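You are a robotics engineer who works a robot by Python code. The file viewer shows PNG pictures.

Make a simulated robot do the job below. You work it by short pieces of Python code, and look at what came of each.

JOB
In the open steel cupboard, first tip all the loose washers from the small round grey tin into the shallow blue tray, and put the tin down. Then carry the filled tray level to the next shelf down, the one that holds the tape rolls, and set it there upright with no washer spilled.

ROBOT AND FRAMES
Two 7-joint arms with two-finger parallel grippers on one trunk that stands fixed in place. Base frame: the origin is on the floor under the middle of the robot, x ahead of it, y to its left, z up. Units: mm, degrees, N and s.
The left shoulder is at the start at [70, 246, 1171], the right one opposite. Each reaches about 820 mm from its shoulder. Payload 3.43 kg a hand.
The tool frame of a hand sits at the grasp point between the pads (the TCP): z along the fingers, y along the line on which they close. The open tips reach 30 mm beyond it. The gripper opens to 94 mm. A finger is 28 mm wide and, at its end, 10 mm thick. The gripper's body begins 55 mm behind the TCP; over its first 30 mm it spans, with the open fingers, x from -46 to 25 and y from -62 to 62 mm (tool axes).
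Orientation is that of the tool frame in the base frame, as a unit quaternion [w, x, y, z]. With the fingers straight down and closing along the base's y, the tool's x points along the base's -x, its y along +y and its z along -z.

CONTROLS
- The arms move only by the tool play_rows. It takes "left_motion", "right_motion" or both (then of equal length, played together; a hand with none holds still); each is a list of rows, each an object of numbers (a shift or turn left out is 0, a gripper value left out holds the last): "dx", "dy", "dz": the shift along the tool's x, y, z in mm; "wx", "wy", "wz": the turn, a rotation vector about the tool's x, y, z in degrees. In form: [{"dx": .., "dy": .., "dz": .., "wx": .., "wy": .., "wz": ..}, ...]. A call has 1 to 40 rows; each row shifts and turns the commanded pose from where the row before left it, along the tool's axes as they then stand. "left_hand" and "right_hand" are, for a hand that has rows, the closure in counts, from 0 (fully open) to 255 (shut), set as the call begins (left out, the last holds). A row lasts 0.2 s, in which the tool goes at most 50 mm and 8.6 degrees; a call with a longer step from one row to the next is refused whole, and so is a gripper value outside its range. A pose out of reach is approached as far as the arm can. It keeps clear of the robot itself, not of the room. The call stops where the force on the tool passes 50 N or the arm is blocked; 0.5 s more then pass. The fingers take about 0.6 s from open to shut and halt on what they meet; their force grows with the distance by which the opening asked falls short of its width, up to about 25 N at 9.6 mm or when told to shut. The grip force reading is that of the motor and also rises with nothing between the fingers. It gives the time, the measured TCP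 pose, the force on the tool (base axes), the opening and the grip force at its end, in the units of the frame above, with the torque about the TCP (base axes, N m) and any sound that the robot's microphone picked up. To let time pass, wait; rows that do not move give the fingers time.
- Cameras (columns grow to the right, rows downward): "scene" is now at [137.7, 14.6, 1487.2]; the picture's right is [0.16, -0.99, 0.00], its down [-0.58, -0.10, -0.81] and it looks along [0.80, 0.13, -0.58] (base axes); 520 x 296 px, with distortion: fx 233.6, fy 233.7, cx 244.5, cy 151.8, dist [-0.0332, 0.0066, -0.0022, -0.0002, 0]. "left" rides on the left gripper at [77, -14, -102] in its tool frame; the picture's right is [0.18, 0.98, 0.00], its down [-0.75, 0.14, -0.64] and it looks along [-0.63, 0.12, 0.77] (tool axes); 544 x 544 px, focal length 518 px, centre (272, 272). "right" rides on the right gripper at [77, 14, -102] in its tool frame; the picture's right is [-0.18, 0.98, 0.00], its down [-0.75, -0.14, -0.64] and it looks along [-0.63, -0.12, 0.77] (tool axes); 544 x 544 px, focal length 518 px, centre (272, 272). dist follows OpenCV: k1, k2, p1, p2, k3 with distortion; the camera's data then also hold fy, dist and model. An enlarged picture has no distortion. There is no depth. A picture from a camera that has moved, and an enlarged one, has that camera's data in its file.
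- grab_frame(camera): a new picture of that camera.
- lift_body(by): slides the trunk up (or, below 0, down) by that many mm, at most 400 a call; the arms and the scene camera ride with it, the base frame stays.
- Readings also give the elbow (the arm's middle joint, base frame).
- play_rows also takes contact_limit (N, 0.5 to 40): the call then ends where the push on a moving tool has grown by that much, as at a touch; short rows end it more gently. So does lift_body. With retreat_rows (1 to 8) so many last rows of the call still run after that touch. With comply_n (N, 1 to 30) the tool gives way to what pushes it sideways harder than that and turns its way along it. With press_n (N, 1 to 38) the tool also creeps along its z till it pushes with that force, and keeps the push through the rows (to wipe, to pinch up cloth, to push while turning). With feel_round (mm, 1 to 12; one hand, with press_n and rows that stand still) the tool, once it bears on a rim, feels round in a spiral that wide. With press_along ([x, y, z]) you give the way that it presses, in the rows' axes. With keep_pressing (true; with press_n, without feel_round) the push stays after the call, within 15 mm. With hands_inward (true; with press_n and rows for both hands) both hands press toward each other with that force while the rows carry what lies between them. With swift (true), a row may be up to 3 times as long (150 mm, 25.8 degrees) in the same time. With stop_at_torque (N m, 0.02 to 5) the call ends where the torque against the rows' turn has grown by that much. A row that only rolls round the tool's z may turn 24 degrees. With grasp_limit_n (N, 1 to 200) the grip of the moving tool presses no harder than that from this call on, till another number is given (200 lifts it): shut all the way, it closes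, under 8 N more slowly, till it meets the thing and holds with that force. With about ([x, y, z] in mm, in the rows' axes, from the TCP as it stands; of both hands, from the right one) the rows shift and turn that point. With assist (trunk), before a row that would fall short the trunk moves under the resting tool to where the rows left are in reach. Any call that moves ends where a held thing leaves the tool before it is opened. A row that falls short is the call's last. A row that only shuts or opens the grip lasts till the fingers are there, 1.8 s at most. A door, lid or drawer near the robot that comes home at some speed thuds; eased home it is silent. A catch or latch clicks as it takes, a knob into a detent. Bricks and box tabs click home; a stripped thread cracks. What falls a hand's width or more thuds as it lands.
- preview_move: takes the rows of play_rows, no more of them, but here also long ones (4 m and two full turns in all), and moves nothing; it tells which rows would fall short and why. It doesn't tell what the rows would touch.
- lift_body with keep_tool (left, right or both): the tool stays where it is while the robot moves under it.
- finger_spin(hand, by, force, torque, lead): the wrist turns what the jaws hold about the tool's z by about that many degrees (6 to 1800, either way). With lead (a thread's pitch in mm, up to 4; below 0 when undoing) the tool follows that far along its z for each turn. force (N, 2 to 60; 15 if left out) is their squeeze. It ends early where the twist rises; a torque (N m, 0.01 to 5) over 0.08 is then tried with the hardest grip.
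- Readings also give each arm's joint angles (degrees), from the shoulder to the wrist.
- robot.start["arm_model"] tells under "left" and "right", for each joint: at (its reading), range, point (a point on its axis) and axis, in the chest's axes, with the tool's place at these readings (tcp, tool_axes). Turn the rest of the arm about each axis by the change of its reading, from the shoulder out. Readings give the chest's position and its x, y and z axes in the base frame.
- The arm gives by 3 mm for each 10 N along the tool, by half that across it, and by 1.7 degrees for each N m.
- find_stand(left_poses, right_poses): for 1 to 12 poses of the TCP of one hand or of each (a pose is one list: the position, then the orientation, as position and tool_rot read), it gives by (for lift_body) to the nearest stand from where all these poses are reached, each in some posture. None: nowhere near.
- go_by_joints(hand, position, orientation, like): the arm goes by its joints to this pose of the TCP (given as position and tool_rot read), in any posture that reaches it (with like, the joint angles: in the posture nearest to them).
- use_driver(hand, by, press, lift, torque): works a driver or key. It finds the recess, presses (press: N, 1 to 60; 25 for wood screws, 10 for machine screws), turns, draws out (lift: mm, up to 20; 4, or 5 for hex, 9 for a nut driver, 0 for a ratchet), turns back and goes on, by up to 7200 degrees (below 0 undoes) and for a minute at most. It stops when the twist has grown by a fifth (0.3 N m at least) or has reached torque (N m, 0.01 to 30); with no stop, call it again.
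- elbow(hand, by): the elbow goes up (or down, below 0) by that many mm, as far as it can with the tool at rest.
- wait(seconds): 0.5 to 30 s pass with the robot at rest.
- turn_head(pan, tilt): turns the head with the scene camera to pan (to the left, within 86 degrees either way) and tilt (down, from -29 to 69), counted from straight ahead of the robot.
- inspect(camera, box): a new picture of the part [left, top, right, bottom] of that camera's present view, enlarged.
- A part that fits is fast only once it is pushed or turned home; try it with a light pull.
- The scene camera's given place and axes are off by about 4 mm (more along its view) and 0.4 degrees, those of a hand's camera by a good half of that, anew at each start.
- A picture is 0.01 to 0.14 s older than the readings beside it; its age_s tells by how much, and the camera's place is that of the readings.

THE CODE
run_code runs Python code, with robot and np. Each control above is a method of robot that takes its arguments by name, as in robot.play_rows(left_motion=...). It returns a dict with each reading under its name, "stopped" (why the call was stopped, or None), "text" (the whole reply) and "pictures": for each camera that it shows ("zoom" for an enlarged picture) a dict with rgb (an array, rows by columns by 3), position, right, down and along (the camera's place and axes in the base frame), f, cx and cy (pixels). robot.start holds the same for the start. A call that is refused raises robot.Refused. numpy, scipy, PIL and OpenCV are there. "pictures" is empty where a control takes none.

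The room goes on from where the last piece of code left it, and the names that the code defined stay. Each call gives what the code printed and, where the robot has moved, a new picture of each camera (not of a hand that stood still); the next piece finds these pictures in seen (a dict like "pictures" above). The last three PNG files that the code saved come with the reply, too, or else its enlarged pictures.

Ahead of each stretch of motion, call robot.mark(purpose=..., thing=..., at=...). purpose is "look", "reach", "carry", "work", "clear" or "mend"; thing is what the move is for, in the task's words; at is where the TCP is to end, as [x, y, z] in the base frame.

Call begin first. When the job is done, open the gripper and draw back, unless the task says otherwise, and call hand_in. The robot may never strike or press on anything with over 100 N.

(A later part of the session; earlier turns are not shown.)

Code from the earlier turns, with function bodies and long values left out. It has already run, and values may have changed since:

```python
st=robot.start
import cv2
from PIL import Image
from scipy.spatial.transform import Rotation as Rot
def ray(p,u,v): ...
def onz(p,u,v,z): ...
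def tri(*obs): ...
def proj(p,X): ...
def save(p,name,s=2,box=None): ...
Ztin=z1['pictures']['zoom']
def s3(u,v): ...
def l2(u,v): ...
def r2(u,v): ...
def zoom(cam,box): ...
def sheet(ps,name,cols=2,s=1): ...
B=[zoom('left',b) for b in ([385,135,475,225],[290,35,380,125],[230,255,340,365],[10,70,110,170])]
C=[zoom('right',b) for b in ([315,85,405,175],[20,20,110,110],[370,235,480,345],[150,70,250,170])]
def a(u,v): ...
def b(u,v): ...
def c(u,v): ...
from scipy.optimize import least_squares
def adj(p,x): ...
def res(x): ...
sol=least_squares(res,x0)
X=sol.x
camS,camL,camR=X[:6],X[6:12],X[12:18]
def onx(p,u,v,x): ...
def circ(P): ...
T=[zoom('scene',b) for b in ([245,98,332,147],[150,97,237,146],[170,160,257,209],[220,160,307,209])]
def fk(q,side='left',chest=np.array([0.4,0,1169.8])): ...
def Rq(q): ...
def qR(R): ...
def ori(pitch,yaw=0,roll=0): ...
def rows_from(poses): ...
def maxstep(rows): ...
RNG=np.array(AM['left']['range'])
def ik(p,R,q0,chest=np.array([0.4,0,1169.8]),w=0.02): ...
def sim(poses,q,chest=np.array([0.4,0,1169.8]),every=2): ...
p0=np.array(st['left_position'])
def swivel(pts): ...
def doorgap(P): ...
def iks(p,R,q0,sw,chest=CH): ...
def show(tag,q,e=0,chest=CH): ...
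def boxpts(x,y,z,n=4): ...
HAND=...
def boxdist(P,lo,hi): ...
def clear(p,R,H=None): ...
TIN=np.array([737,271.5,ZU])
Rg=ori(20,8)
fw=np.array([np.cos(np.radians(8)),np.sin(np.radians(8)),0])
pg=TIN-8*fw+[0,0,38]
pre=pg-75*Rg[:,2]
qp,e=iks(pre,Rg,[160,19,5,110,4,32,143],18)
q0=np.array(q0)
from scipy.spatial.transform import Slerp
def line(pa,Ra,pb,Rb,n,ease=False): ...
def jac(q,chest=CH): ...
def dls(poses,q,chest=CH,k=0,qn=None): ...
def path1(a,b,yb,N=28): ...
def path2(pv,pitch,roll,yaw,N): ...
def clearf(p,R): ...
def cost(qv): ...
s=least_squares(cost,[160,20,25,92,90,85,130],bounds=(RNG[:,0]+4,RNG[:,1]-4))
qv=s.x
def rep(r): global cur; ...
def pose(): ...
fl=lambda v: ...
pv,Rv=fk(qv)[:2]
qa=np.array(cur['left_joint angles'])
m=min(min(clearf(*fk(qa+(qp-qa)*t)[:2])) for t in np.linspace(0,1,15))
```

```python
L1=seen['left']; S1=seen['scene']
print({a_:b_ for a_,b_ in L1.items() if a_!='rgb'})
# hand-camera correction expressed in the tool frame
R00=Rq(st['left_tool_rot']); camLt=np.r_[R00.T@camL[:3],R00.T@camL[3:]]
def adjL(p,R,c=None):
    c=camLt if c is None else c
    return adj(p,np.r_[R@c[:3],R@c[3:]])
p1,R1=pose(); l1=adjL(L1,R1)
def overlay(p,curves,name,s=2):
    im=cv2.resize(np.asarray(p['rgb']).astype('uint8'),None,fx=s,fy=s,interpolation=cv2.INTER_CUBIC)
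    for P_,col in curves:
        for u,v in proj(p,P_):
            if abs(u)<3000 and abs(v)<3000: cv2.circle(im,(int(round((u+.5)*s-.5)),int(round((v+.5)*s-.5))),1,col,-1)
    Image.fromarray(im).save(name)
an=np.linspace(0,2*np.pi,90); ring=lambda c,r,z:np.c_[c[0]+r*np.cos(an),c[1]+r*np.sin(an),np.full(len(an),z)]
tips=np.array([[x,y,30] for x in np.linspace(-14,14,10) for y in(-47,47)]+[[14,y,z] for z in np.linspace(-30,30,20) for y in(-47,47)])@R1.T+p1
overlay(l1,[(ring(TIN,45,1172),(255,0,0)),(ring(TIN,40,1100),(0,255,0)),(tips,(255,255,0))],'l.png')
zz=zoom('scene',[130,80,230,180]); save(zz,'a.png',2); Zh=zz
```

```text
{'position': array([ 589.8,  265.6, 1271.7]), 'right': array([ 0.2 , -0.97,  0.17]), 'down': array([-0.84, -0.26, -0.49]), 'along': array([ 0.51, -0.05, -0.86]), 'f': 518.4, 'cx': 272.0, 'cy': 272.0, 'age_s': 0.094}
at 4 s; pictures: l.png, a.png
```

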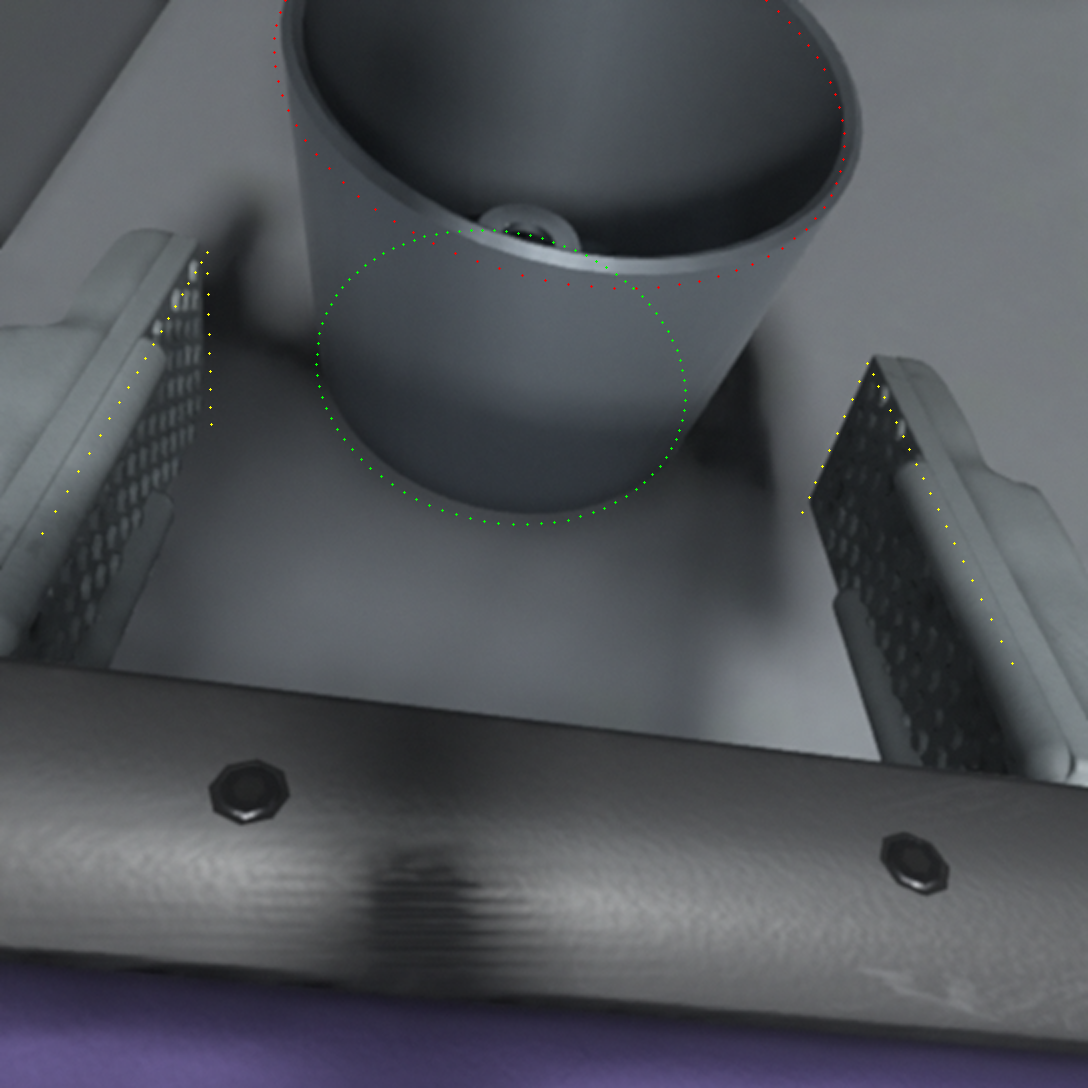

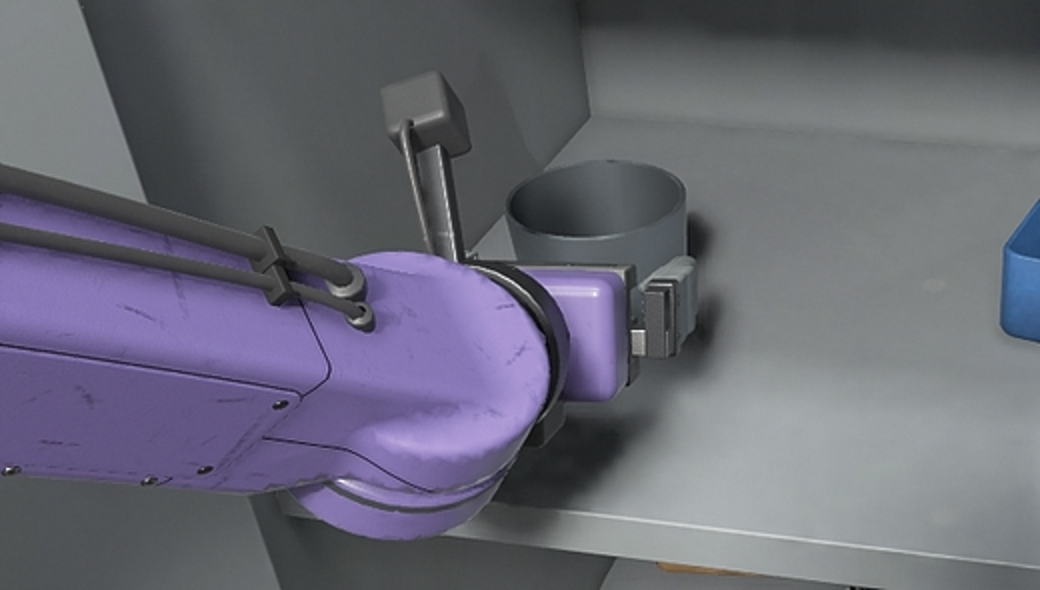

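```python
h=lambda L:[((u+.5)/2-.5,(v+.5)/2-.5) for u,v in L]
top1=h([(288,0),(281,35),(295,92),(350,170),(420,220),(540,263),(640,275),(740,262),(820,218),(852,172),(862,120),(848,62),(800,0)])
bot1=h([(325,395),(370,460),(440,499),(530,514),(600,502),(655,472),(683,437)])
top0=[(u,v-544) for u,v in [(47,965),(503,960),(275,805),(130,847),(420,846),(80,1045),(440,1067)]]
bot0=[(u,v-544) for u,v in [(92,690),(130,637),(200,599),(272,589),(350,603),(410,640),(442,682)]]
tops=[(163,127),(293,114),(232,92),(222,150),(185,101),(275,100),(180,144),(275,136)]; bots=[(187,218),(200,230),(230,235),(265,230),(285,219),(294,205)]
def res2(x):
    n=len(X); r=list(res(x[:n])); cx,cy,rb,rt,hh=x[n:n+5]; z=x[22]
    ct=np.r_[R00.T@x[6:9],R00.T@x[9:12]]
    for p,tp,bt,sg in ((adjL(L1,R1,ct),top1,bot1,.5),(adj(B[2],x[6:12]),top0,bot0,.8),(adj(Ztin,x[:6]),tops,bots,1.5)):
        r+=[(np.hypot(*(onz(p,u,v,z+hh)[:2]-[cx,cy]))-rt)/sg for u,v in tp]+[(np.hypot(*(onz(p,u,v,z)[:2]-[cx,cy]))-rb)/sg for u,v in bt]
    w,zt_,xw=x[n+5:n+8]
    tp=np.array([[xw,-w,zt_],[xw,w,zt_],[-xw,-w,zt_],[-xw,w,zt_]])@R1.T+p1
    r+=list((proj(adjL(L1,R1,ct),tp)-np.array(h([(199,239),(875,354),(203,410),(810,497)]))).ravel()/2)+[(w-47.5)/1,(zt_-30)/1.5,(xw-14)/1]
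    return np.array(r)
s2=least_squares(res2,np.r_[X,737,271,40,45,72,47.5,30,14]); X2=s2.x
print(X2[:18].reshape(3,6),X2[18:24],X2[-8:],s2.fun[len(sol.fun):].round(1))
tc=np.r_[X2[-8:-6],X2[22]]; print(R1.T@(tc+[0,0,38]-p1))
```

```text
[[ 7.36  0.11 -1.42 -0.46 -0.07  0.39]
 [-0.97  1.01  0.68  0.24  0.21 -0.08]
 [ 1.4   0.29  1.01  0.08  0.15 -0.23]] [ 577.46   -0.03  374.9  -476.62 1104.31  755.02] [734.53 270.24  39.52  44.77  71.19  48.24  31.19  13.66] [-1.7 -0.9 -0.7  0.7  1.   0.2  0.3  0.4  0.1 -0.1  0.3  1.2  0.5  1.9  1.8 -0.1 -1.4 -1.6 -0.6  0.1 -0.1 -0.1  1.  -0.3 -1.1 -0.7 -0.8 -0.   0.
  0.1 -0.  -0.1 -0.3  0.3 -0.3  0.3  0.5  0.1  1.4 -1.3 -0.1 -0.7 -0.2  0.  -0.6 -0.   0.   0.3  0.2  0.2 -0.  -0.   0.4 -0.2  0.2  0.8  0.7  0.8
 -0.3]
[ 6.19  0.55 77.45]
at 4 s; pictures: none, as the robot has not moved
```

```python
ZU=1104.0; camS,camL,camR=X2[:6],X2[6:12],X2[12:18]; camLt=np.r_[R00.T@camL[:3],R00.T@camL[3:]]
TIN=np.array([734.5,270.2,ZU]); pg=TIN-8*fw+[0,0,37]
def play(P,**kw):
    global cmd
    rows=rows_from(P); r=robot.play_rows(left_motion=rows,**kw); rep(r); cmd=P[-1]
    p,R=pose(); print('   off',p-P[-1][0],np.degrees(Rot.from_matrix(R@P[-1][1].T).as_rotvec()))
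    return r
robot.mark(purpose='reach',thing='small round grey tin',at=fl(pg))
r=play(line(p1,R1,pg,Rg,6,ease=True),left_hand=0)
```

```text
t 5.6 stopped None
   left_position [725.9, 268.5, 1140.7]
   left_tool_rot [-0.042, 0.816, 0.06, 0.574]
   left_force [0.0, -1.0, -0.4]
   left_ft_torque [-0.02, -0.03, 0.01]
   left_gripper_width 94.0
   left_finger_force 0.0
   left_joint angles [142.2, 13.4, 12.3, 91.4, 29.4, 30.1, 124.2]
   left_elbow [266.5, 307.0, 1377.0]
   chest position [0.4, 0.2, 1169.5]
   right_position [468.9, -140.8, 1416.7]
   door gap [123.]
   {"left joints allow a turn about the tool's z of": [120.0, -150.0]}
   off [-0.68 -0.59 -0.3 ] [ 0.02 -0.25  0.4 ]
at 6 s; pictures: scene, left
```

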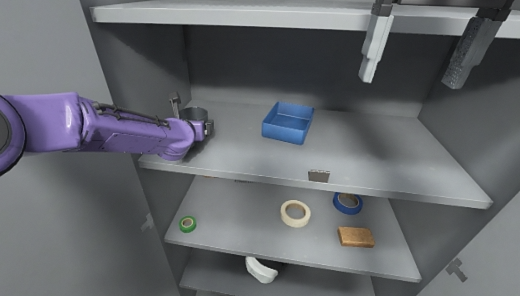

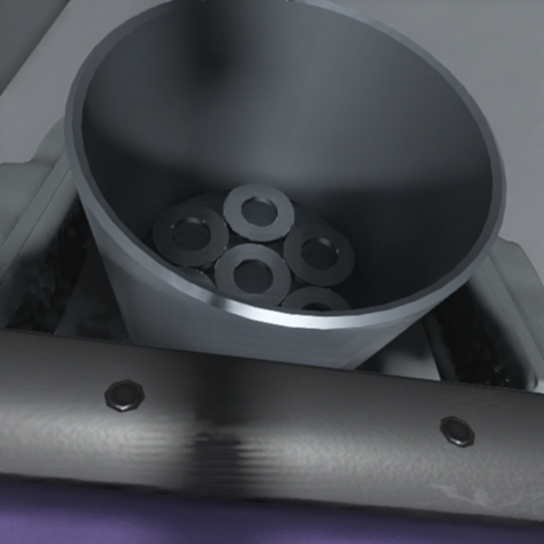

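```python
print(cur['text'])
W0=zoom('left',[140,130,370,360]); im=np.clip((np.asarray(W0['rgb'])/255.)**0.7*300,0,255).astype('uint8'); Image.fromarray(im).resize((1088,1088)).save('w.png')
# tray fit
t0=adj(T[0],camS); rr=adj(C[2],camR)
g=lambda L:[((u+.5)/1.5-.5,(v+.5)/1.5-.5) for u,v in L]
E_={'f':g([(180,233),(340,266),(505,300)]),'l':g([(160,203),(215,128),(275,49)]),'b':g([(320,38),(450,61),(595,85)]),'r':g([(616,108),(580,197),(545,283)])}
def trayres(x):
    cx,cy,ya,Lh,Wh,H=x; ex=np.array([np.cos(np.radians(ya)),np.sin(np.radians(ya))]); ey=np.array([-ex[1],ex[0]]); r=[]
    def e(k,P): 
        d=P[:2]-[cx,cy]; return {'f':d@ex+Lh,'b':d@ex-Lh,'l':d@ey-Wh,'r':d@ey+Wh}[k]
    for k,L_ in E_.items(): r+=[e(k,onz(t0,u,v,ZU+H)) for u,v in L_]
    r+=[e('f',onz(t0,u,v,ZU+1)) for u,v in g([(165,352),(330,389),(490,423)])]
    r+=[e('f',onz(rr,u,v-544,ZU+1)) for u,v in [(200,615),(388,620)]]+[e('r',onz(rr,u,v-544,ZU+1)) for u,v in [(138,660),(50,1028)]]
    r+=[e('f',onz(rr,u,v-544,ZU+H)) for u,v in [(240,765),(452,768)]]+[e('r',onz(rr,u,v-544,ZU+H)) for u,v in [(187,800),(127,1017)]]
    return r
s3_=least_squares(trayres,[825,-15,-12.7,85,65,47]); TR=s3_.x; print(TR,s3_.fun)
p2,R2=pose(); l2_=adjL(seen['left'],R2)
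overlay(l2_,[(ring(TIN,44.8,ZU+71.5),(255,0,0))],'l.png')
```

```text
time: 5.6
left_position: [725.9, 268.5, 1140.7]
left_tool_rot: [-0.042, 0.816, 0.06, 0.574]
left_force: [0.0, -1.0, -0.4]
left_ft_torque: [-0.02, -0.03, 0.01]
left_gripper_width: 94.0
left_finger_force: 0.0
left_joint angles: [142.2, 13.4, 12.3, 91.4, 29.4, 30.1, 124.2]
left_elbow: [266.5, 307.0, 1377.0]
right_position: [468.9, -140.8, 1416.7]
right_tool_rot: [0.0, 0.0, 1.0, 0.0]
right_force: [-0.7, -0.4, 0.8]
right_ft_torque: [-0.01, -0.02, 0.0]
right_gripper_width: 93.8
right_finger_force: 0.1
right_joint angles: [159.9, -0.7, 23.7, 44.8, 104.0, 157.1, 131.1]
right_elbow: [194.4, -230.2, 1432.0]
left joints allow a turn about the tool's z of: [120.0, -150.0]
trunk travel left (down, up): [-751.0, 89.0]
chest position: [0.4, 0.2, 1169.5]
chest axes: [[1.0, 0.0, -0.0002], [0.0, 1.0, -0.0002], [0.0002, 0.0002, 1.0]]
head pan, tilt: [9.4, 35.7]
[826.36 -14.43 -12.95  86.05  65.25  47.91] [ 0.53  0.38  0.26 -0.31  0.21  0.11  0.28 -0.48  0.19  0.17  0.06  0.04  0.52  0.49  1.56 -0.71 -0.77 -0.1   0.36 -0.8  -1.45 -0.17 -0.36]
at 6 s; pictures: w.png, l.png
```

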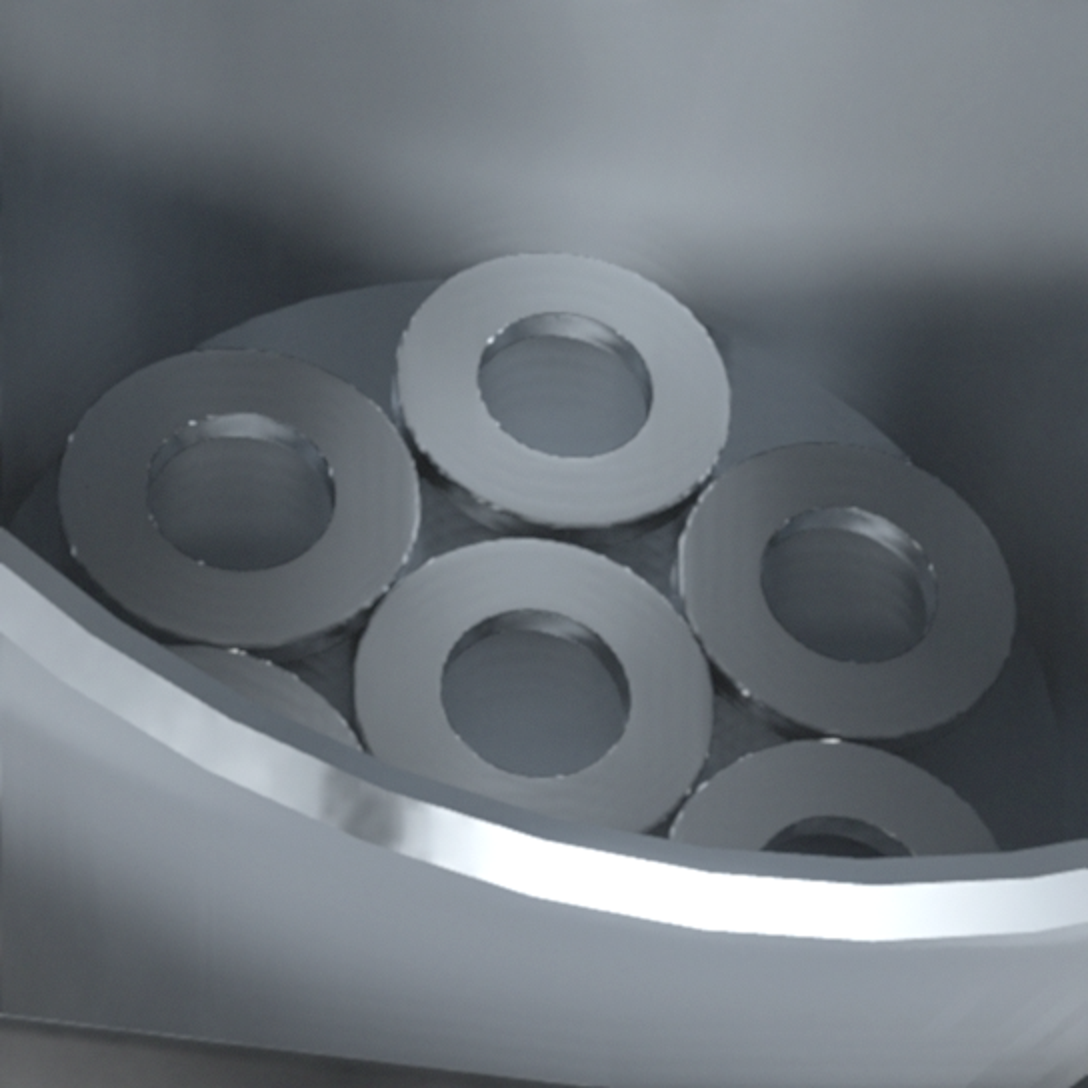

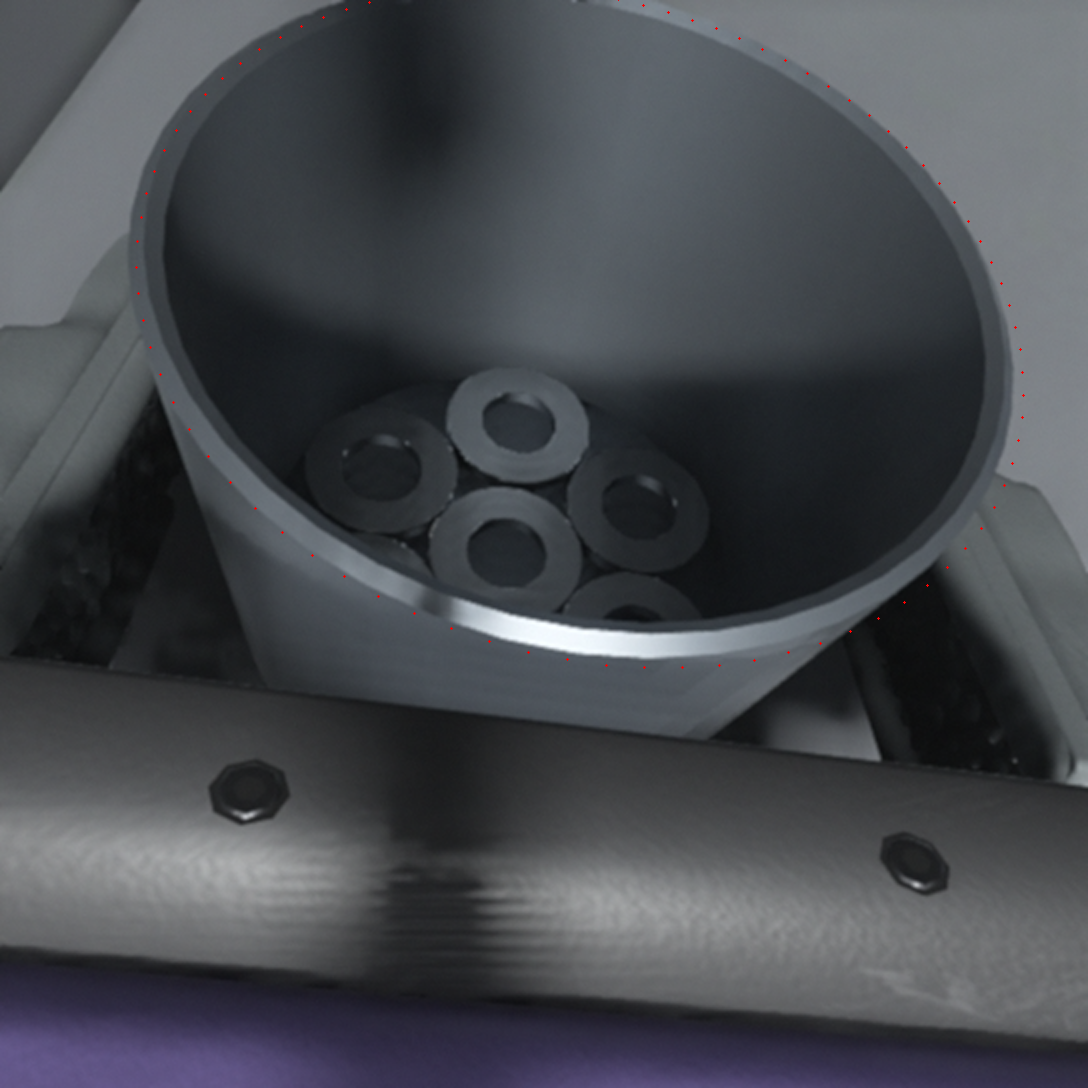

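```python
TC=np.array([TR[0],TR[1],ZU]); ya=TR[2]; ex=np.array([np.cos(np.radians(ya)),np.sin(np.radians(ya)),0]); ey=np.array([-ex[1],ex[0],0]); ez=np.array([0,0,1.])
def traydist(P):
    Q=(P-TC)@np.array([ex,ey,ez]).T; Lh,Wh,H=TR[3:]
    return min(boxdist(Q,(-Lh,-Wh,0),(-Lh+3,Wh,H)),boxdist(Q,(Lh-3,-Wh,0),(Lh,Wh,H)),boxdist(Q,(-Lh,-Wh,0),(Lh,-Wh+3,H)),boxdist(Q,(-Lh,Wh-3,0),(Lh,Wh,H)),boxdist(Q,(-Lh,-Wh,0),(Lh,Wh,3)))
def handpts(o,n=14):
    return np.vstack([boxpts((-14,14),(o/2,o/2+16),(-55,30),n),boxpts((-14,14),(-o/2-16,-o/2),(-55,30),n),boxpts((-46,25),(-62,62),(-85,-55),n),boxpts((-46,40),(-62,62),(-135,-85),n),boxpts((60,108),(-38,6),(-137,-88),n),boxpts((-45,45),(-45,45),(-230,-135),n)])
tinW=np.vstack([ring(TIN,39.5+5.3*t,ZU+71.5*t) for t in np.linspace(0,1,10)]); tinT=(tinW-p2)@R2; rimT=tinT[-90:]; uT=R2.T@ez
H86=handpts(86); HT=np.vstack([H86,tinT])
LIP=TC-6*ex+20*ey
def pourR(phi): return ori(np.interp(phi,[0,70,100,150],[20,14,11,7]),np.interp(phi,[0,70],[8,-6]),phi)
def pourpose(phi,zlip,lip=None):
    R=pourR(phi); W=rimT@R.T; u=R@uT; d=-ez+u*(u@ez); d/=np.linalg.norm(d); lp=W[:-1].mean(0)+44.8*d
    L_=LIP if lip is None else lip
    return np.array([L_[0],L_[1],ZU+zlip])-lp,R
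q=np.array(cur['left_joint angles'])
for phi in range(60,161,10):
    for zl in range(110,10,-2):
        p,R=pourpose(phi,zl-2)
        if traydist(HT@R.T+p)<8: break
    p,R=pourpose(phi,zl); u=R@uT; q,e=ik(p,R,q)
    print(phi,'tilt',round(np.degrees(np.arccos(u[2]))),'zlip',zl,'tcp',p.round(),'flow',np.round([u@ex,u@ey],2),q.round(),round(e,1),clear(p,R,HT))
```

```text
60 tilt 57 zlip 102 tcp [ 833.   60. 1225.] flow [-0.08 -0.84] [114.  -5.  41.  34.  77.  28.  -4.] 0.1 {'door': None, 'wall': 238, 'top': 83, 'shelf': 61, 'low': 414}
70 tilt 67 zlip 94 tcp [ 835.   56. 1226.] flow [-0.14 -0.91] [114.  -4.  42.  33.  78.  26. -15.] 0.0 {'door': None, 'wall': 241, 'top': 89, 'shelf': 60, 'low': 413}
80 tilt 76 zlip 86 tcp [ 835.   51. 1226.] flow [-0.18 -0.96] [114.  -5.  40.  34.  77.  25. -20.] 0.0 {'door': None, 'wall': 252, 'top': 98, 'shelf': 61, 'low': 413}
90 tilt 86 zlip 78 tcp [ 833.   44. 1226.] flow [-0.21 -0.97] [115.  -7.  37.  34.  75.  24. -25.] 0.0 {'door': None, 'wall': 263, 'top': 110, 'shelf': 62, 'low': 414}
100 tilt 96 zlip 70 tcp [ 831.   37. 1224.] flow [-0.25 -0.96] [115.  -8.  34.  35.  72.  23. -28.] 0.0 {'door': None, 'wall': 264, 'top': 108, 'shelf': 58, 'low': 411}
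110 tilt 105 zlip 64 tcp [ 828.   29. 1222.] flow [-0.28 -0.92] [116.  -9.  32.  37.  69.  23. -32.] 0.0 {'door': None, 'wall': 266, 'top': 107, 'shelf': 58, 'low': 410}
120 tilt 114 zlip 58 tcp [ 825.   21. 1220.] flow [-0.31 -0.86] [117. -11.  28.  38.  66.  23. -36.] 0.0 {'door': None, 'wall': 271, 'top': 109, 'shelf': 57, 'low': 410}
130 tilt 123 zlip 52 tcp [ 820.   13. 1215.] flow [-0.33 -0.77] [118. -12.  25.  40.  63.  23. -38.] 0.0 {'door': None, 'wall': 275, 'top': 115, 'shelf': 55, 'low': 408}
140 tilt 132 zlip 48 tcp [ 815.    6. 1212.] flow [-0.36 -0.65] [120. -14.  22.  43.  59.  23. -40.] 0.0 {'door': None, 'wall': 280, 'top': 121, 'shelf': 38, 'low': 390}
150 tilt 140 zlip 44 tcp [ 808.    1. 1207.] flow [-0.37 -0.52] [121. -16.  19.  46.  54.  24. -41.] 0.0 {'door': None, 'wall': 286, 'top': 131, 'shelf': 22, 'low': 374}
160 tilt 147 zlip 36 tcp [ 801.   -1. 1197.] flow [-0.4  -0.37] [123. -17.  16.  50.  50.  24. -43.] 0.0 {'door': None, 'wall': 290, 'top': 144, 'shelf': 5, 'low': 358}
at 6 s; pictures: none, as the robot has not moved
```

```python
from math import comb
def bez(cp,t):
    cp=np.array(cp,float); n=len(cp)-1; return sum(comb(n,i)*t**i*(1-t)**(n-i)*cp[i] for i in range(n+1))
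def ease(n,k=.7):
    ts=np.linspace(0,1,n+1); return np.clip(ts-np.sin(2*np.pi*ts)/(2*np.pi)*k,0,1)
def sm(t,a,b):
    x=np.clip((t-a)/(b-a),0,1); return x*x*(3-2*x)
ZLIP=lambda phi:np.interp(phi,[60,70,80,90,100,110,120,130,140,150],[102,94,86,78,70,64,58,52,48,46])
p60,R60=pourpose(60,102)
pc=cmd[0]
carry=[(bez([pc,pc+[0,0,75],p60+[-25,90,3],p60],t),pourR(60*np.clip((t-.15)/.85,0,1)**1.4)) for t in ease(17)]
pour=[pourpose(f,ZLIP(f)) for f in np.linspace(60,150,19)]
print(maxstep(rows_from(carry)),min(traydist(HT@R.T+p) for p,R in carry),[clear(p,R,H86)['shelf'] for p,R in carry])
pvw=robot.preview_move(left_motion=rows_from(carry+pour[1:]))['text']; print(pvw)
if 'every row' in pvw:
    rep(robot.play_rows(left_motion=[{}],left_hand=255))
    if 78<cur['left_gripper_width']<90:
        robot.mark(purpose='carry',thing='small round grey tin',at=fl(p60))
        play(carry)
```

```text
(np.float64(29.92718265540747), np.float64(8.025140001445662)) 9.847761192259373 [17, 21, 26, 33, 42, 52, 60, 66, 70, 71, 71, 69, 68, 66, 64, 63, 62, 61]
every row is in reach
t 6.6 stopped None
   left_position [726.0, 268.3, 1140.8]
   left_tool_rot [-0.043, 0.816, 0.06, 0.574]
   left_force [-0.6, 1.2, 0.8]
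   left_ft_torque [0.02, 0.02, -0.02]
   left_gripper_width 88.4
   left_finger_force 24.8
   left_joint angles [142.2, 13.3, 12.3, 91.4, 29.4, 30.1, 124.1]
   left_elbow [266.5, 307.0, 1377.0]
   chest position [0.3, -0.0, 1169.5]
   right_position [468.8, -141.0, 1416.7]
   door gap [123.]
   {'left_mean force': [0.09, 0.23, 0.36], 'right_mean force': [-0.33, 0.01, 0.11], "left joints allow a turn about the tool's z of": [120.0, -150.0]}
t 9.8 stopped stopped in row 10 (left hand): the held thing left the tool; the commanded pose is now the measured one
   left_position [778.2, 182.8, 1216.1]
   left_tool_rot [-0.132, 0.797, -0.125, 0.575]
   left_force [0.5, 0.5, -1.4]
   left_ft_torque [-0.02, -0.01, 0.0]
   left_gripper_width 0.0
   left_finger_force 18.9
   left_joint angles [136.2, 7.6, 23.4, 71.2, 60.2, 26.9, 69.5]
   left_elbow [287.8, 271.2, 1361.8]
   chest position [0.3, 0.2, 1169.8]
   right_position [468.9, -140.8, 1416.7]
   door gap [152.]
   {"left joints allow a turn about the tool's z of": [130.0, -180.0], 'stopped in row 10 (left hand)': 'the held thing left the tool; the commanded pose is now the measured one'}
   off [-55.24 122.63  -9.06] [-36.75   2.69  18.42]
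at 10 s; pictures: scene, left
```

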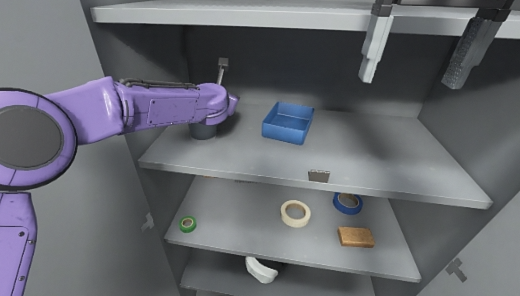

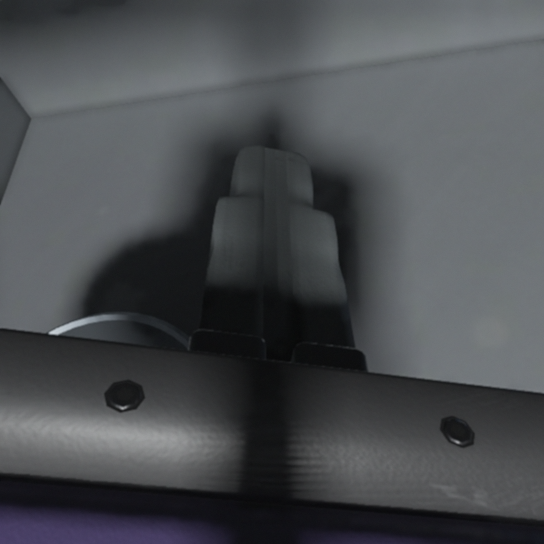

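```python
print(cur['text'])
L3=seen['left'];S3=seen['scene']; p3,R3=pose()
Z3=zoom('scene',[165,100,252,149]); save(Z3,'a.png',2)
Z3b=zoom('left',[30,220,220,410]); save(Z3b,'b.png',1.5)
Z3c=zoom('scene',[130,95,400,250]); save(Z3c,'c.png',2.5)
```

```text
time: 9.8
left_position: [778.2, 182.8, 1216.1]
left_tool_rot: [-0.132, 0.797, -0.125, 0.575]
left_force: [0.5, 0.5, -1.4]
left_ft_torque: [-0.02, -0.01, 0.0]
left_gripper_width: 0.0
left_finger_force: 18.9
left_joint angles: [136.2, 7.6, 23.4, 71.2, 60.2, 26.9, 69.5]
left_elbow: [287.8, 271.2, 1361.8]
right_position: [468.9, -140.8, 1416.7]
right_tool_rot: [0.0, 0.0, 1.0, 0.0]
right_force: [-0.4, 0.0, -0.4]
right_ft_torque: [0.0, 0.0, 0.04]
right_gripper_width: 93.8
right_finger_force: 0.2
right_joint angles: [159.9, -0.7, 23.8, 44.9, 104.1, 156.8, 131.3]
right_elbow: [194.4, -230.2, 1432.0]
left joints allow a turn about the tool's z of: [130.0, -180.0]
trunk travel left (down, up): [-751.0, 89.0]
chest position: [0.3, 0.2, 1169.8]
chest axes: [[1.0, 0.0, -0.0001], [0.0, 1.0, -0.0002], [0.0001, 0.0002, 1.0]]
head pan, tilt: [9.4, 35.7]
stopped in row 10 (left hand): the held thing left the tool; the commanded pose is now the measured one
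at 10 s; pictures: a.png, b.png, c.png
```

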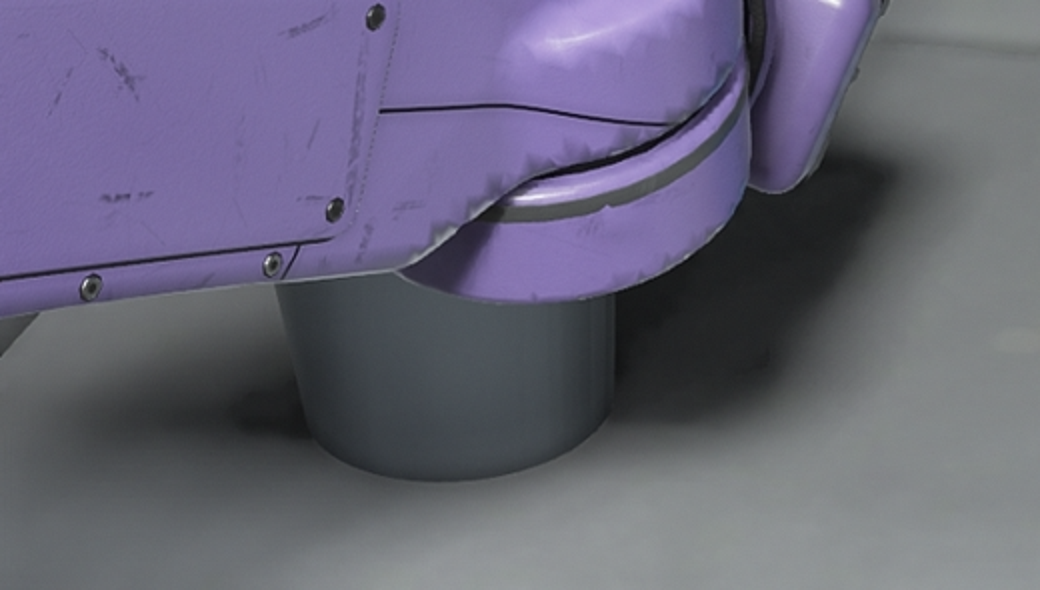

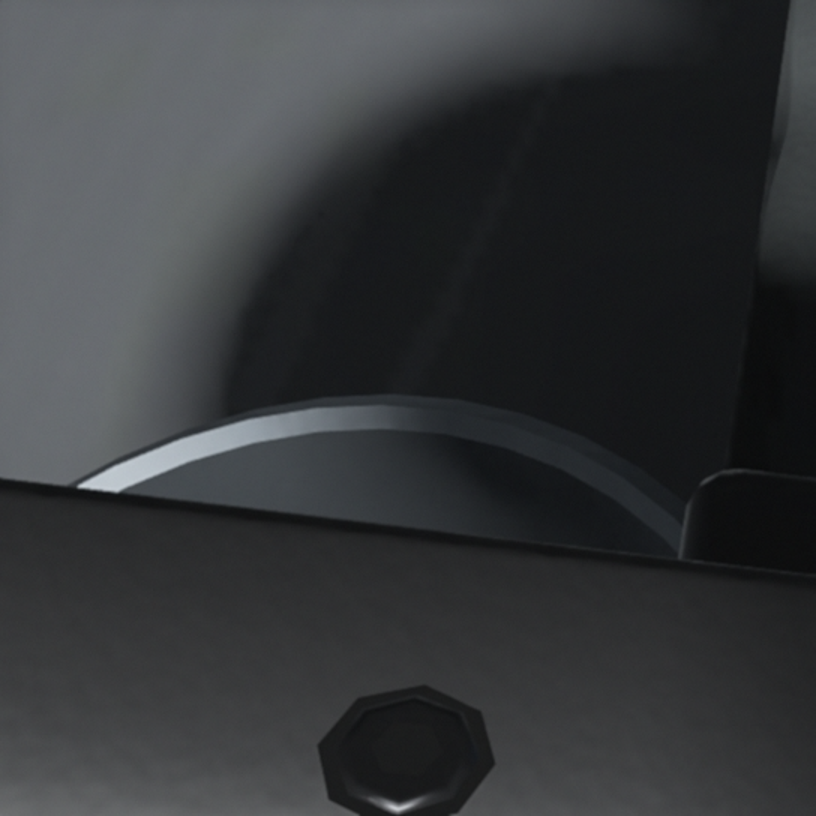

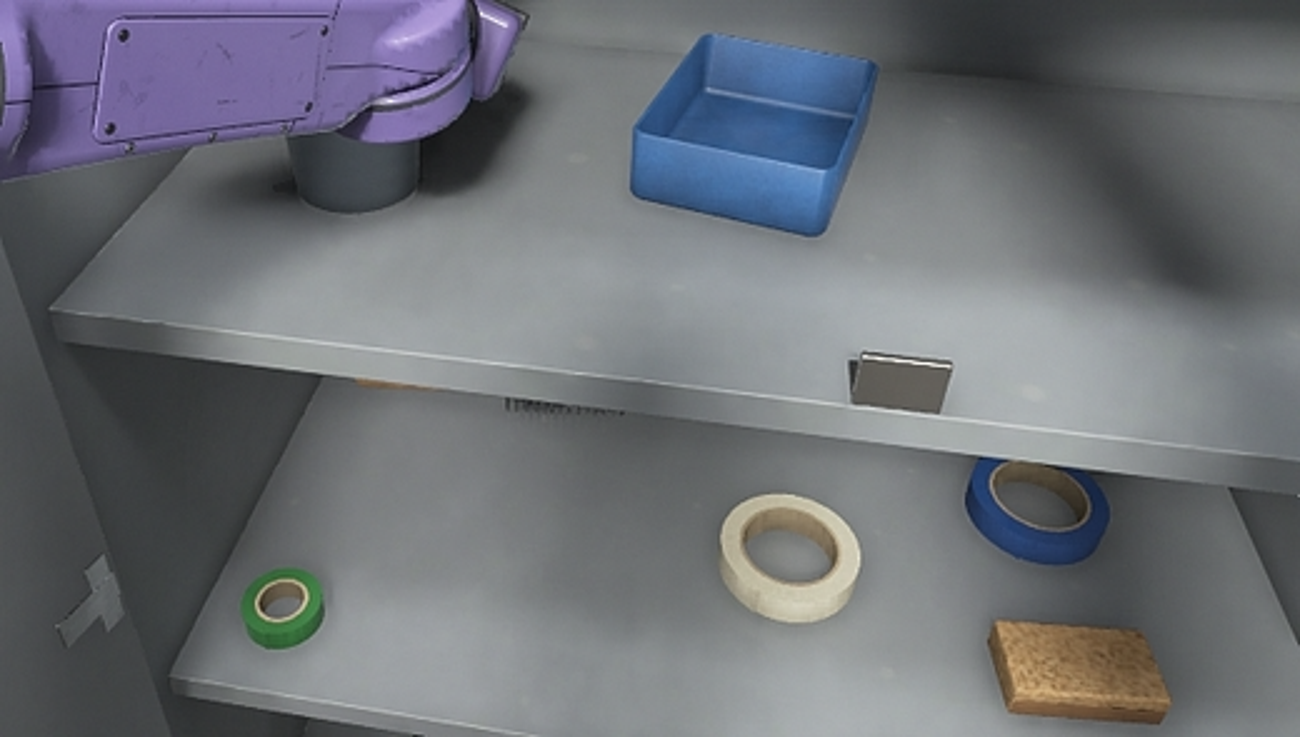

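```python
z3=adj(Z3,camS); c1=circ([onz(z3,u/2,v/2,ZU) for u,v in [(315,437),(345,463),(395,478),(445,482),(510,475),(570,452),(608,415)]]); print(c1)
z3b=adjL(Z3b,R3); pts=np.array([onz(z3b,u/1.5,v/1.5,ZU+71.5) for u,v in [(72,484),(180,430),(290,401),(400,395),(520,417),(610,460),(685,518)]]); print(circ(pts))
c2=least_squares(lambda c:np.hypot(*(pts[:,:2]-c).T)-44.6,c1[0]).x; print(c2)
for i,(p,R) in enumerate(carry[:11]): print(i,(p-pc).round(1))
F=zoom('left',[170,130,380,340]); im=np.clip((np.asarray(F['rgb'])/255.)**0.7*320,0,255).astype('uint8'); Image.fromarray(im).resize((900,900)).save('w.png')
F2=zoom('right',[0,160,220,380]); im=np.clip((np.asarray(F2['rgb'])/255.)**0.7*320,0,255).astype('uint8'); Image.fromarray(im).resize((900,900)).save('a.png')
F3=zoom('scene',[350,0,520,96]); save(F3,'b.png',2)
```

```text
(array([744.09, 245.86]), np.float64(39.90685643108114))
(array([745.27, 246.19]), np.float64(41.87215488046251))
[742.31 246.64]
0 [0. 0. 0.]
1 [ 0.1 -0.1  4.1]
2 [ 0.4 -0.6  9.2]
3 [ 1.4 -2.  16.2]
4 [ 3.5 -5.2 25.2]
5 [  7.7 -11.5  35.8]
6 [ 14.6 -22.1  47.1]
7 [ 24.5 -38.   58. ]
8 [ 37.1 -58.8  67.4]
9 [ 51.2 -83.3  74.7]
10 [  65.2 -109.3   79.6]
at 10 s; pictures: w.png, a.png, b.png
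```

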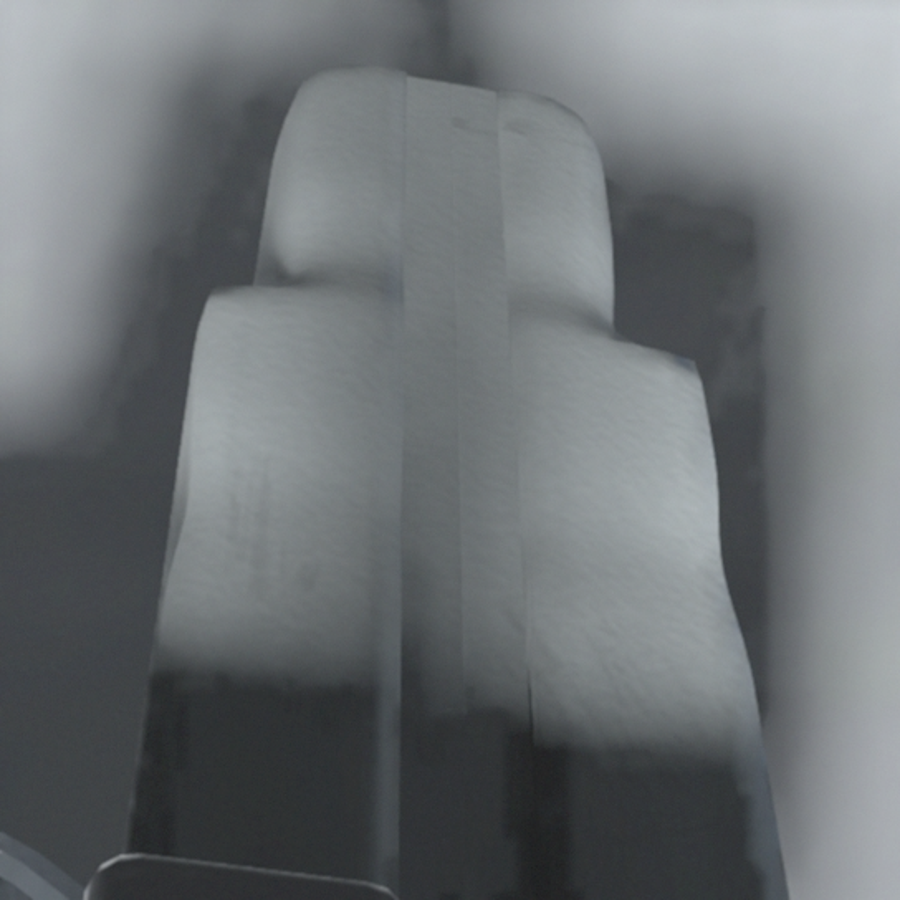

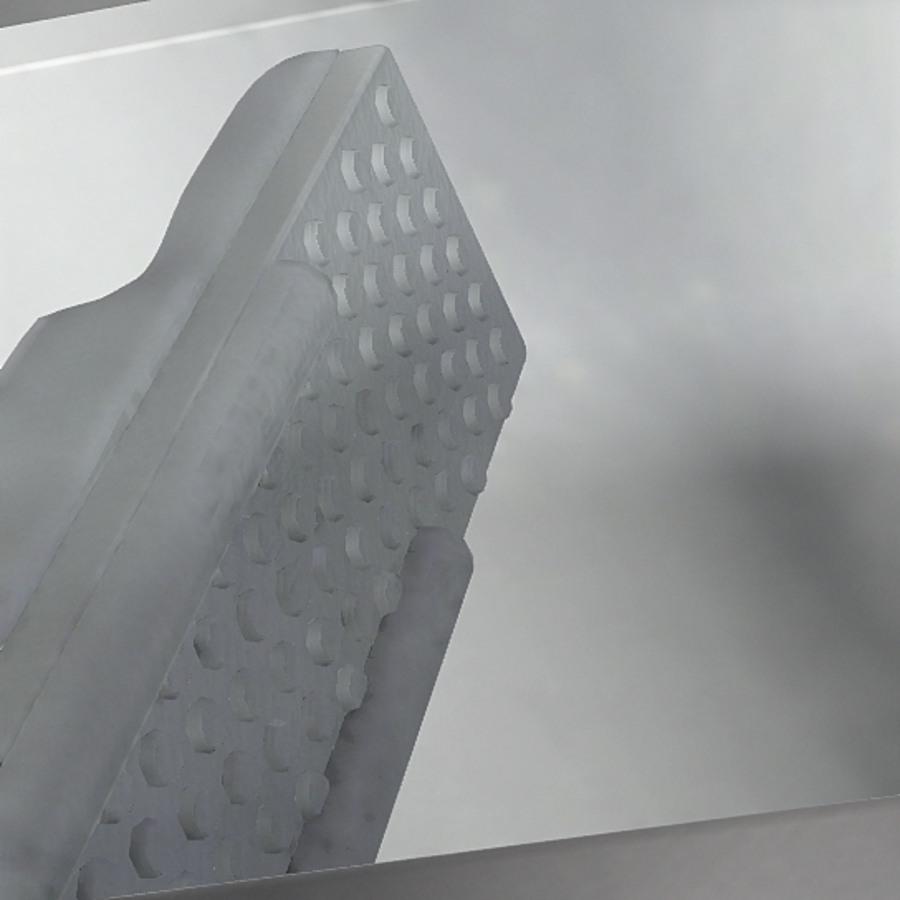

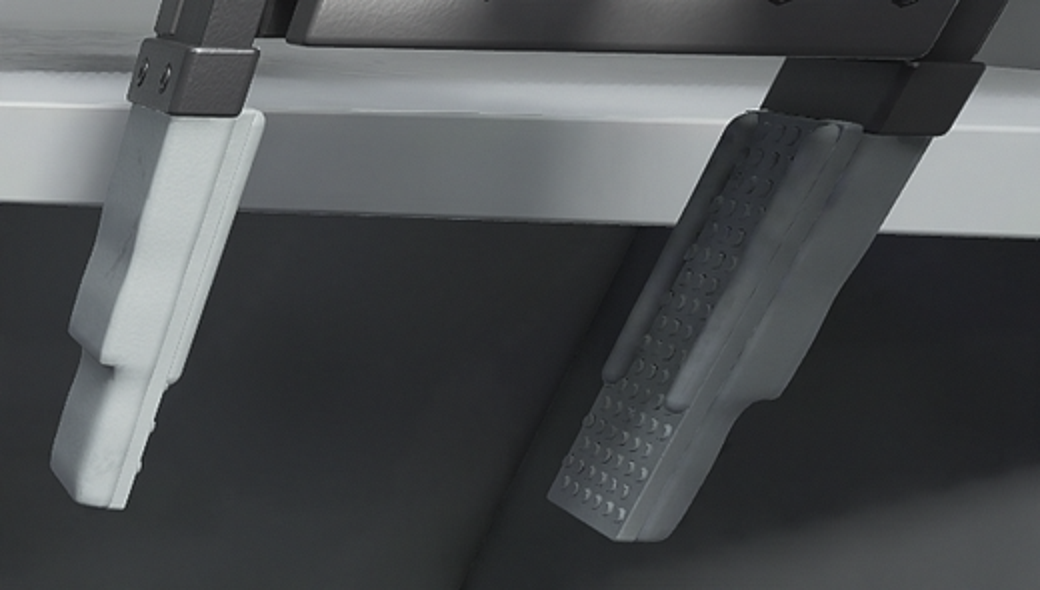

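```python
TIN0=TIN.copy(); TIN=np.array([743.3,246.2,ZU])
def tindist(P,c=None):
    c=TIN if c is None else c
    hh=P[:,2]-c[2]; dr=np.hypot(P[:,0]-c[0],P[:,1]-c[1])-(39.5+5.3*np.clip(hh,0,71.5)/71.5); dz=hh-71.5
    return (np.hypot(np.maximum(dr,0),np.maximum(dz,0))+np.minimum(np.maximum(dr,dz),0)).min()
H94=handpts(94)
YG=3; Rg=ori(19,YG); fw=np.array([np.cos(np.radians(YG)),np.sin(np.radians(YG)),0]); pg=TIN-3*fw+[0,0,37]
pre2=pg-74*Rg[:,2]
sl=Slerp([0,1],Rot.from_matrix([R3,Rg]))
back=[(bez([p3,p3+[-60,35,8],pre2+[-12,-3,50],pre2],t),sl(min(1,t*1.3)).as_matrix()) for t in ease(10)]
print([round(tindist(H94@R.T+p)) for p,R in back],maxstep(rows_from(back)))
if min(tindist(H94@R.T+p) for p,R in back)>7:
    robot.mark(purpose='mend',thing='small round grey tin',at=fl(pg))
    play(back,left_hand=0)
```

```text
[21, 23, 25, 33, 29, 20, 12, 18, 18, 18, 17] (np.float64(26.54712721753745), np.float64(4.643944888591974))
t 12.2 stopped None
   left_position [665.1, 229.6, 1172.6]
   left_tool_rot [-0.019, 0.812, 0.016, 0.583]
   left_force [0.2, 0.0, -0.4]
   left_ft_torque [-0.03, 0.0, -0.02]
   left_gripper_width 93.8
   left_finger_force 0.0
   left_joint angles [147.4, 32.1, 26.0, 105.9, 26.1, 41.2, 101.6]
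   left_elbow [228.5, 384.9, 1366.5]
   chest position [-5.1, -11.9, 1169.5]
   right_position [462.1, -154.2, 1416.2]
   door gap [58.]
   {"left joints allow a turn about the tool's z of": [170.0, -150.0], 'the left forearm leant on something, up to 37 N': '', 'hardest press of base, trunk or arm so far': '36 N'}
   off [ -5.33 -12.78   7.51] [ 0.72 -0.34 -0.24]
at 12 s; hardest press of base, trunk or arm so far: 36 N; pictures: scene, right, left
```

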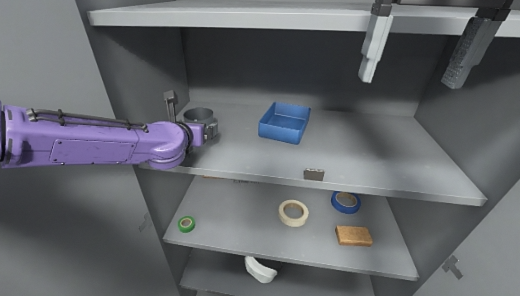

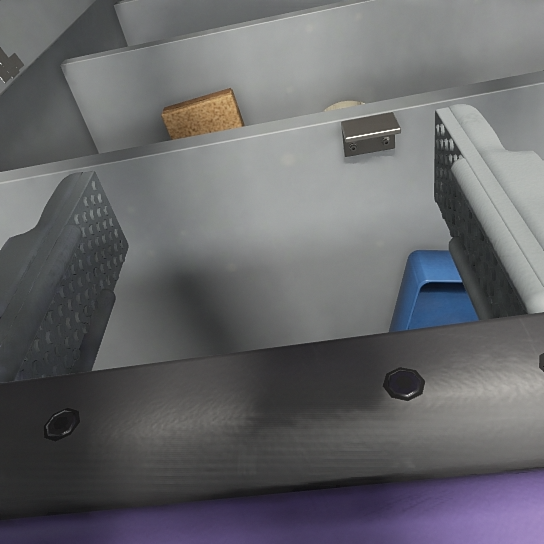

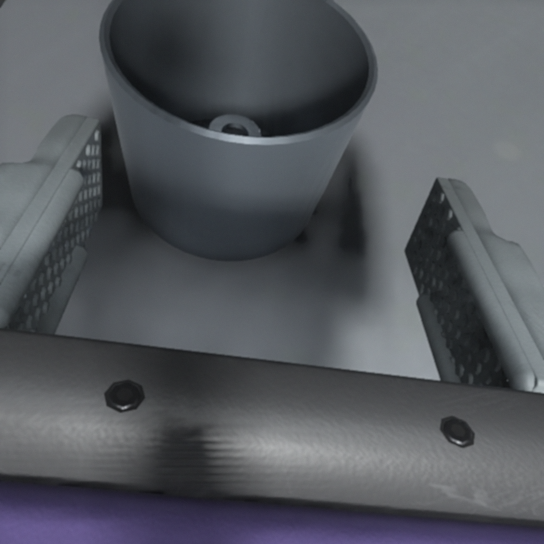

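```python
robot.mark(purpose='mend',thing='left elbow off the cupboard door',at=fl(pre2))
rep(robot.elbow(hand='left',by=45))
```

```text
t 13.5 stopped stopped (left hand): the arm was blocked (forearm on something outside); the commanded pose is now the measured one
   left_position [666.1, 234.9, 1168.4]
   left_tool_rot [-0.016, 0.813, 0.018, 0.581]
   left_force [0.2, -0.5, -0.5]
   left_ft_torque [0.0, -0.01, -0.03]
   left_gripper_width 93.8
   left_finger_force 0.0
   left_joint angles [148.2, 30.4, 24.5, 105.9, 26.1, 40.2, 104.1]
   left_elbow [228.1, 378.8, 1371.6]
   chest position [-3.3, -4.5, 1170.0]
   right_position [465.0, -146.8, 1417.0]
   door gap [64.]
   {'left hand out of reach, approached as far as the arm can': 'row 1', 'the left forearm leant on something, up to 60 N': '', 'hardest press of base, trunk or arm so far': '50 N', 'stops so far': 1, 'stopped (left hand)': 'the arm was blocked (forearm on something outside); the commanded pose is now the measured one'}
at 14 s; hardest press of base, trunk or arm so far: 50 N; pictures: scene, right, left
```

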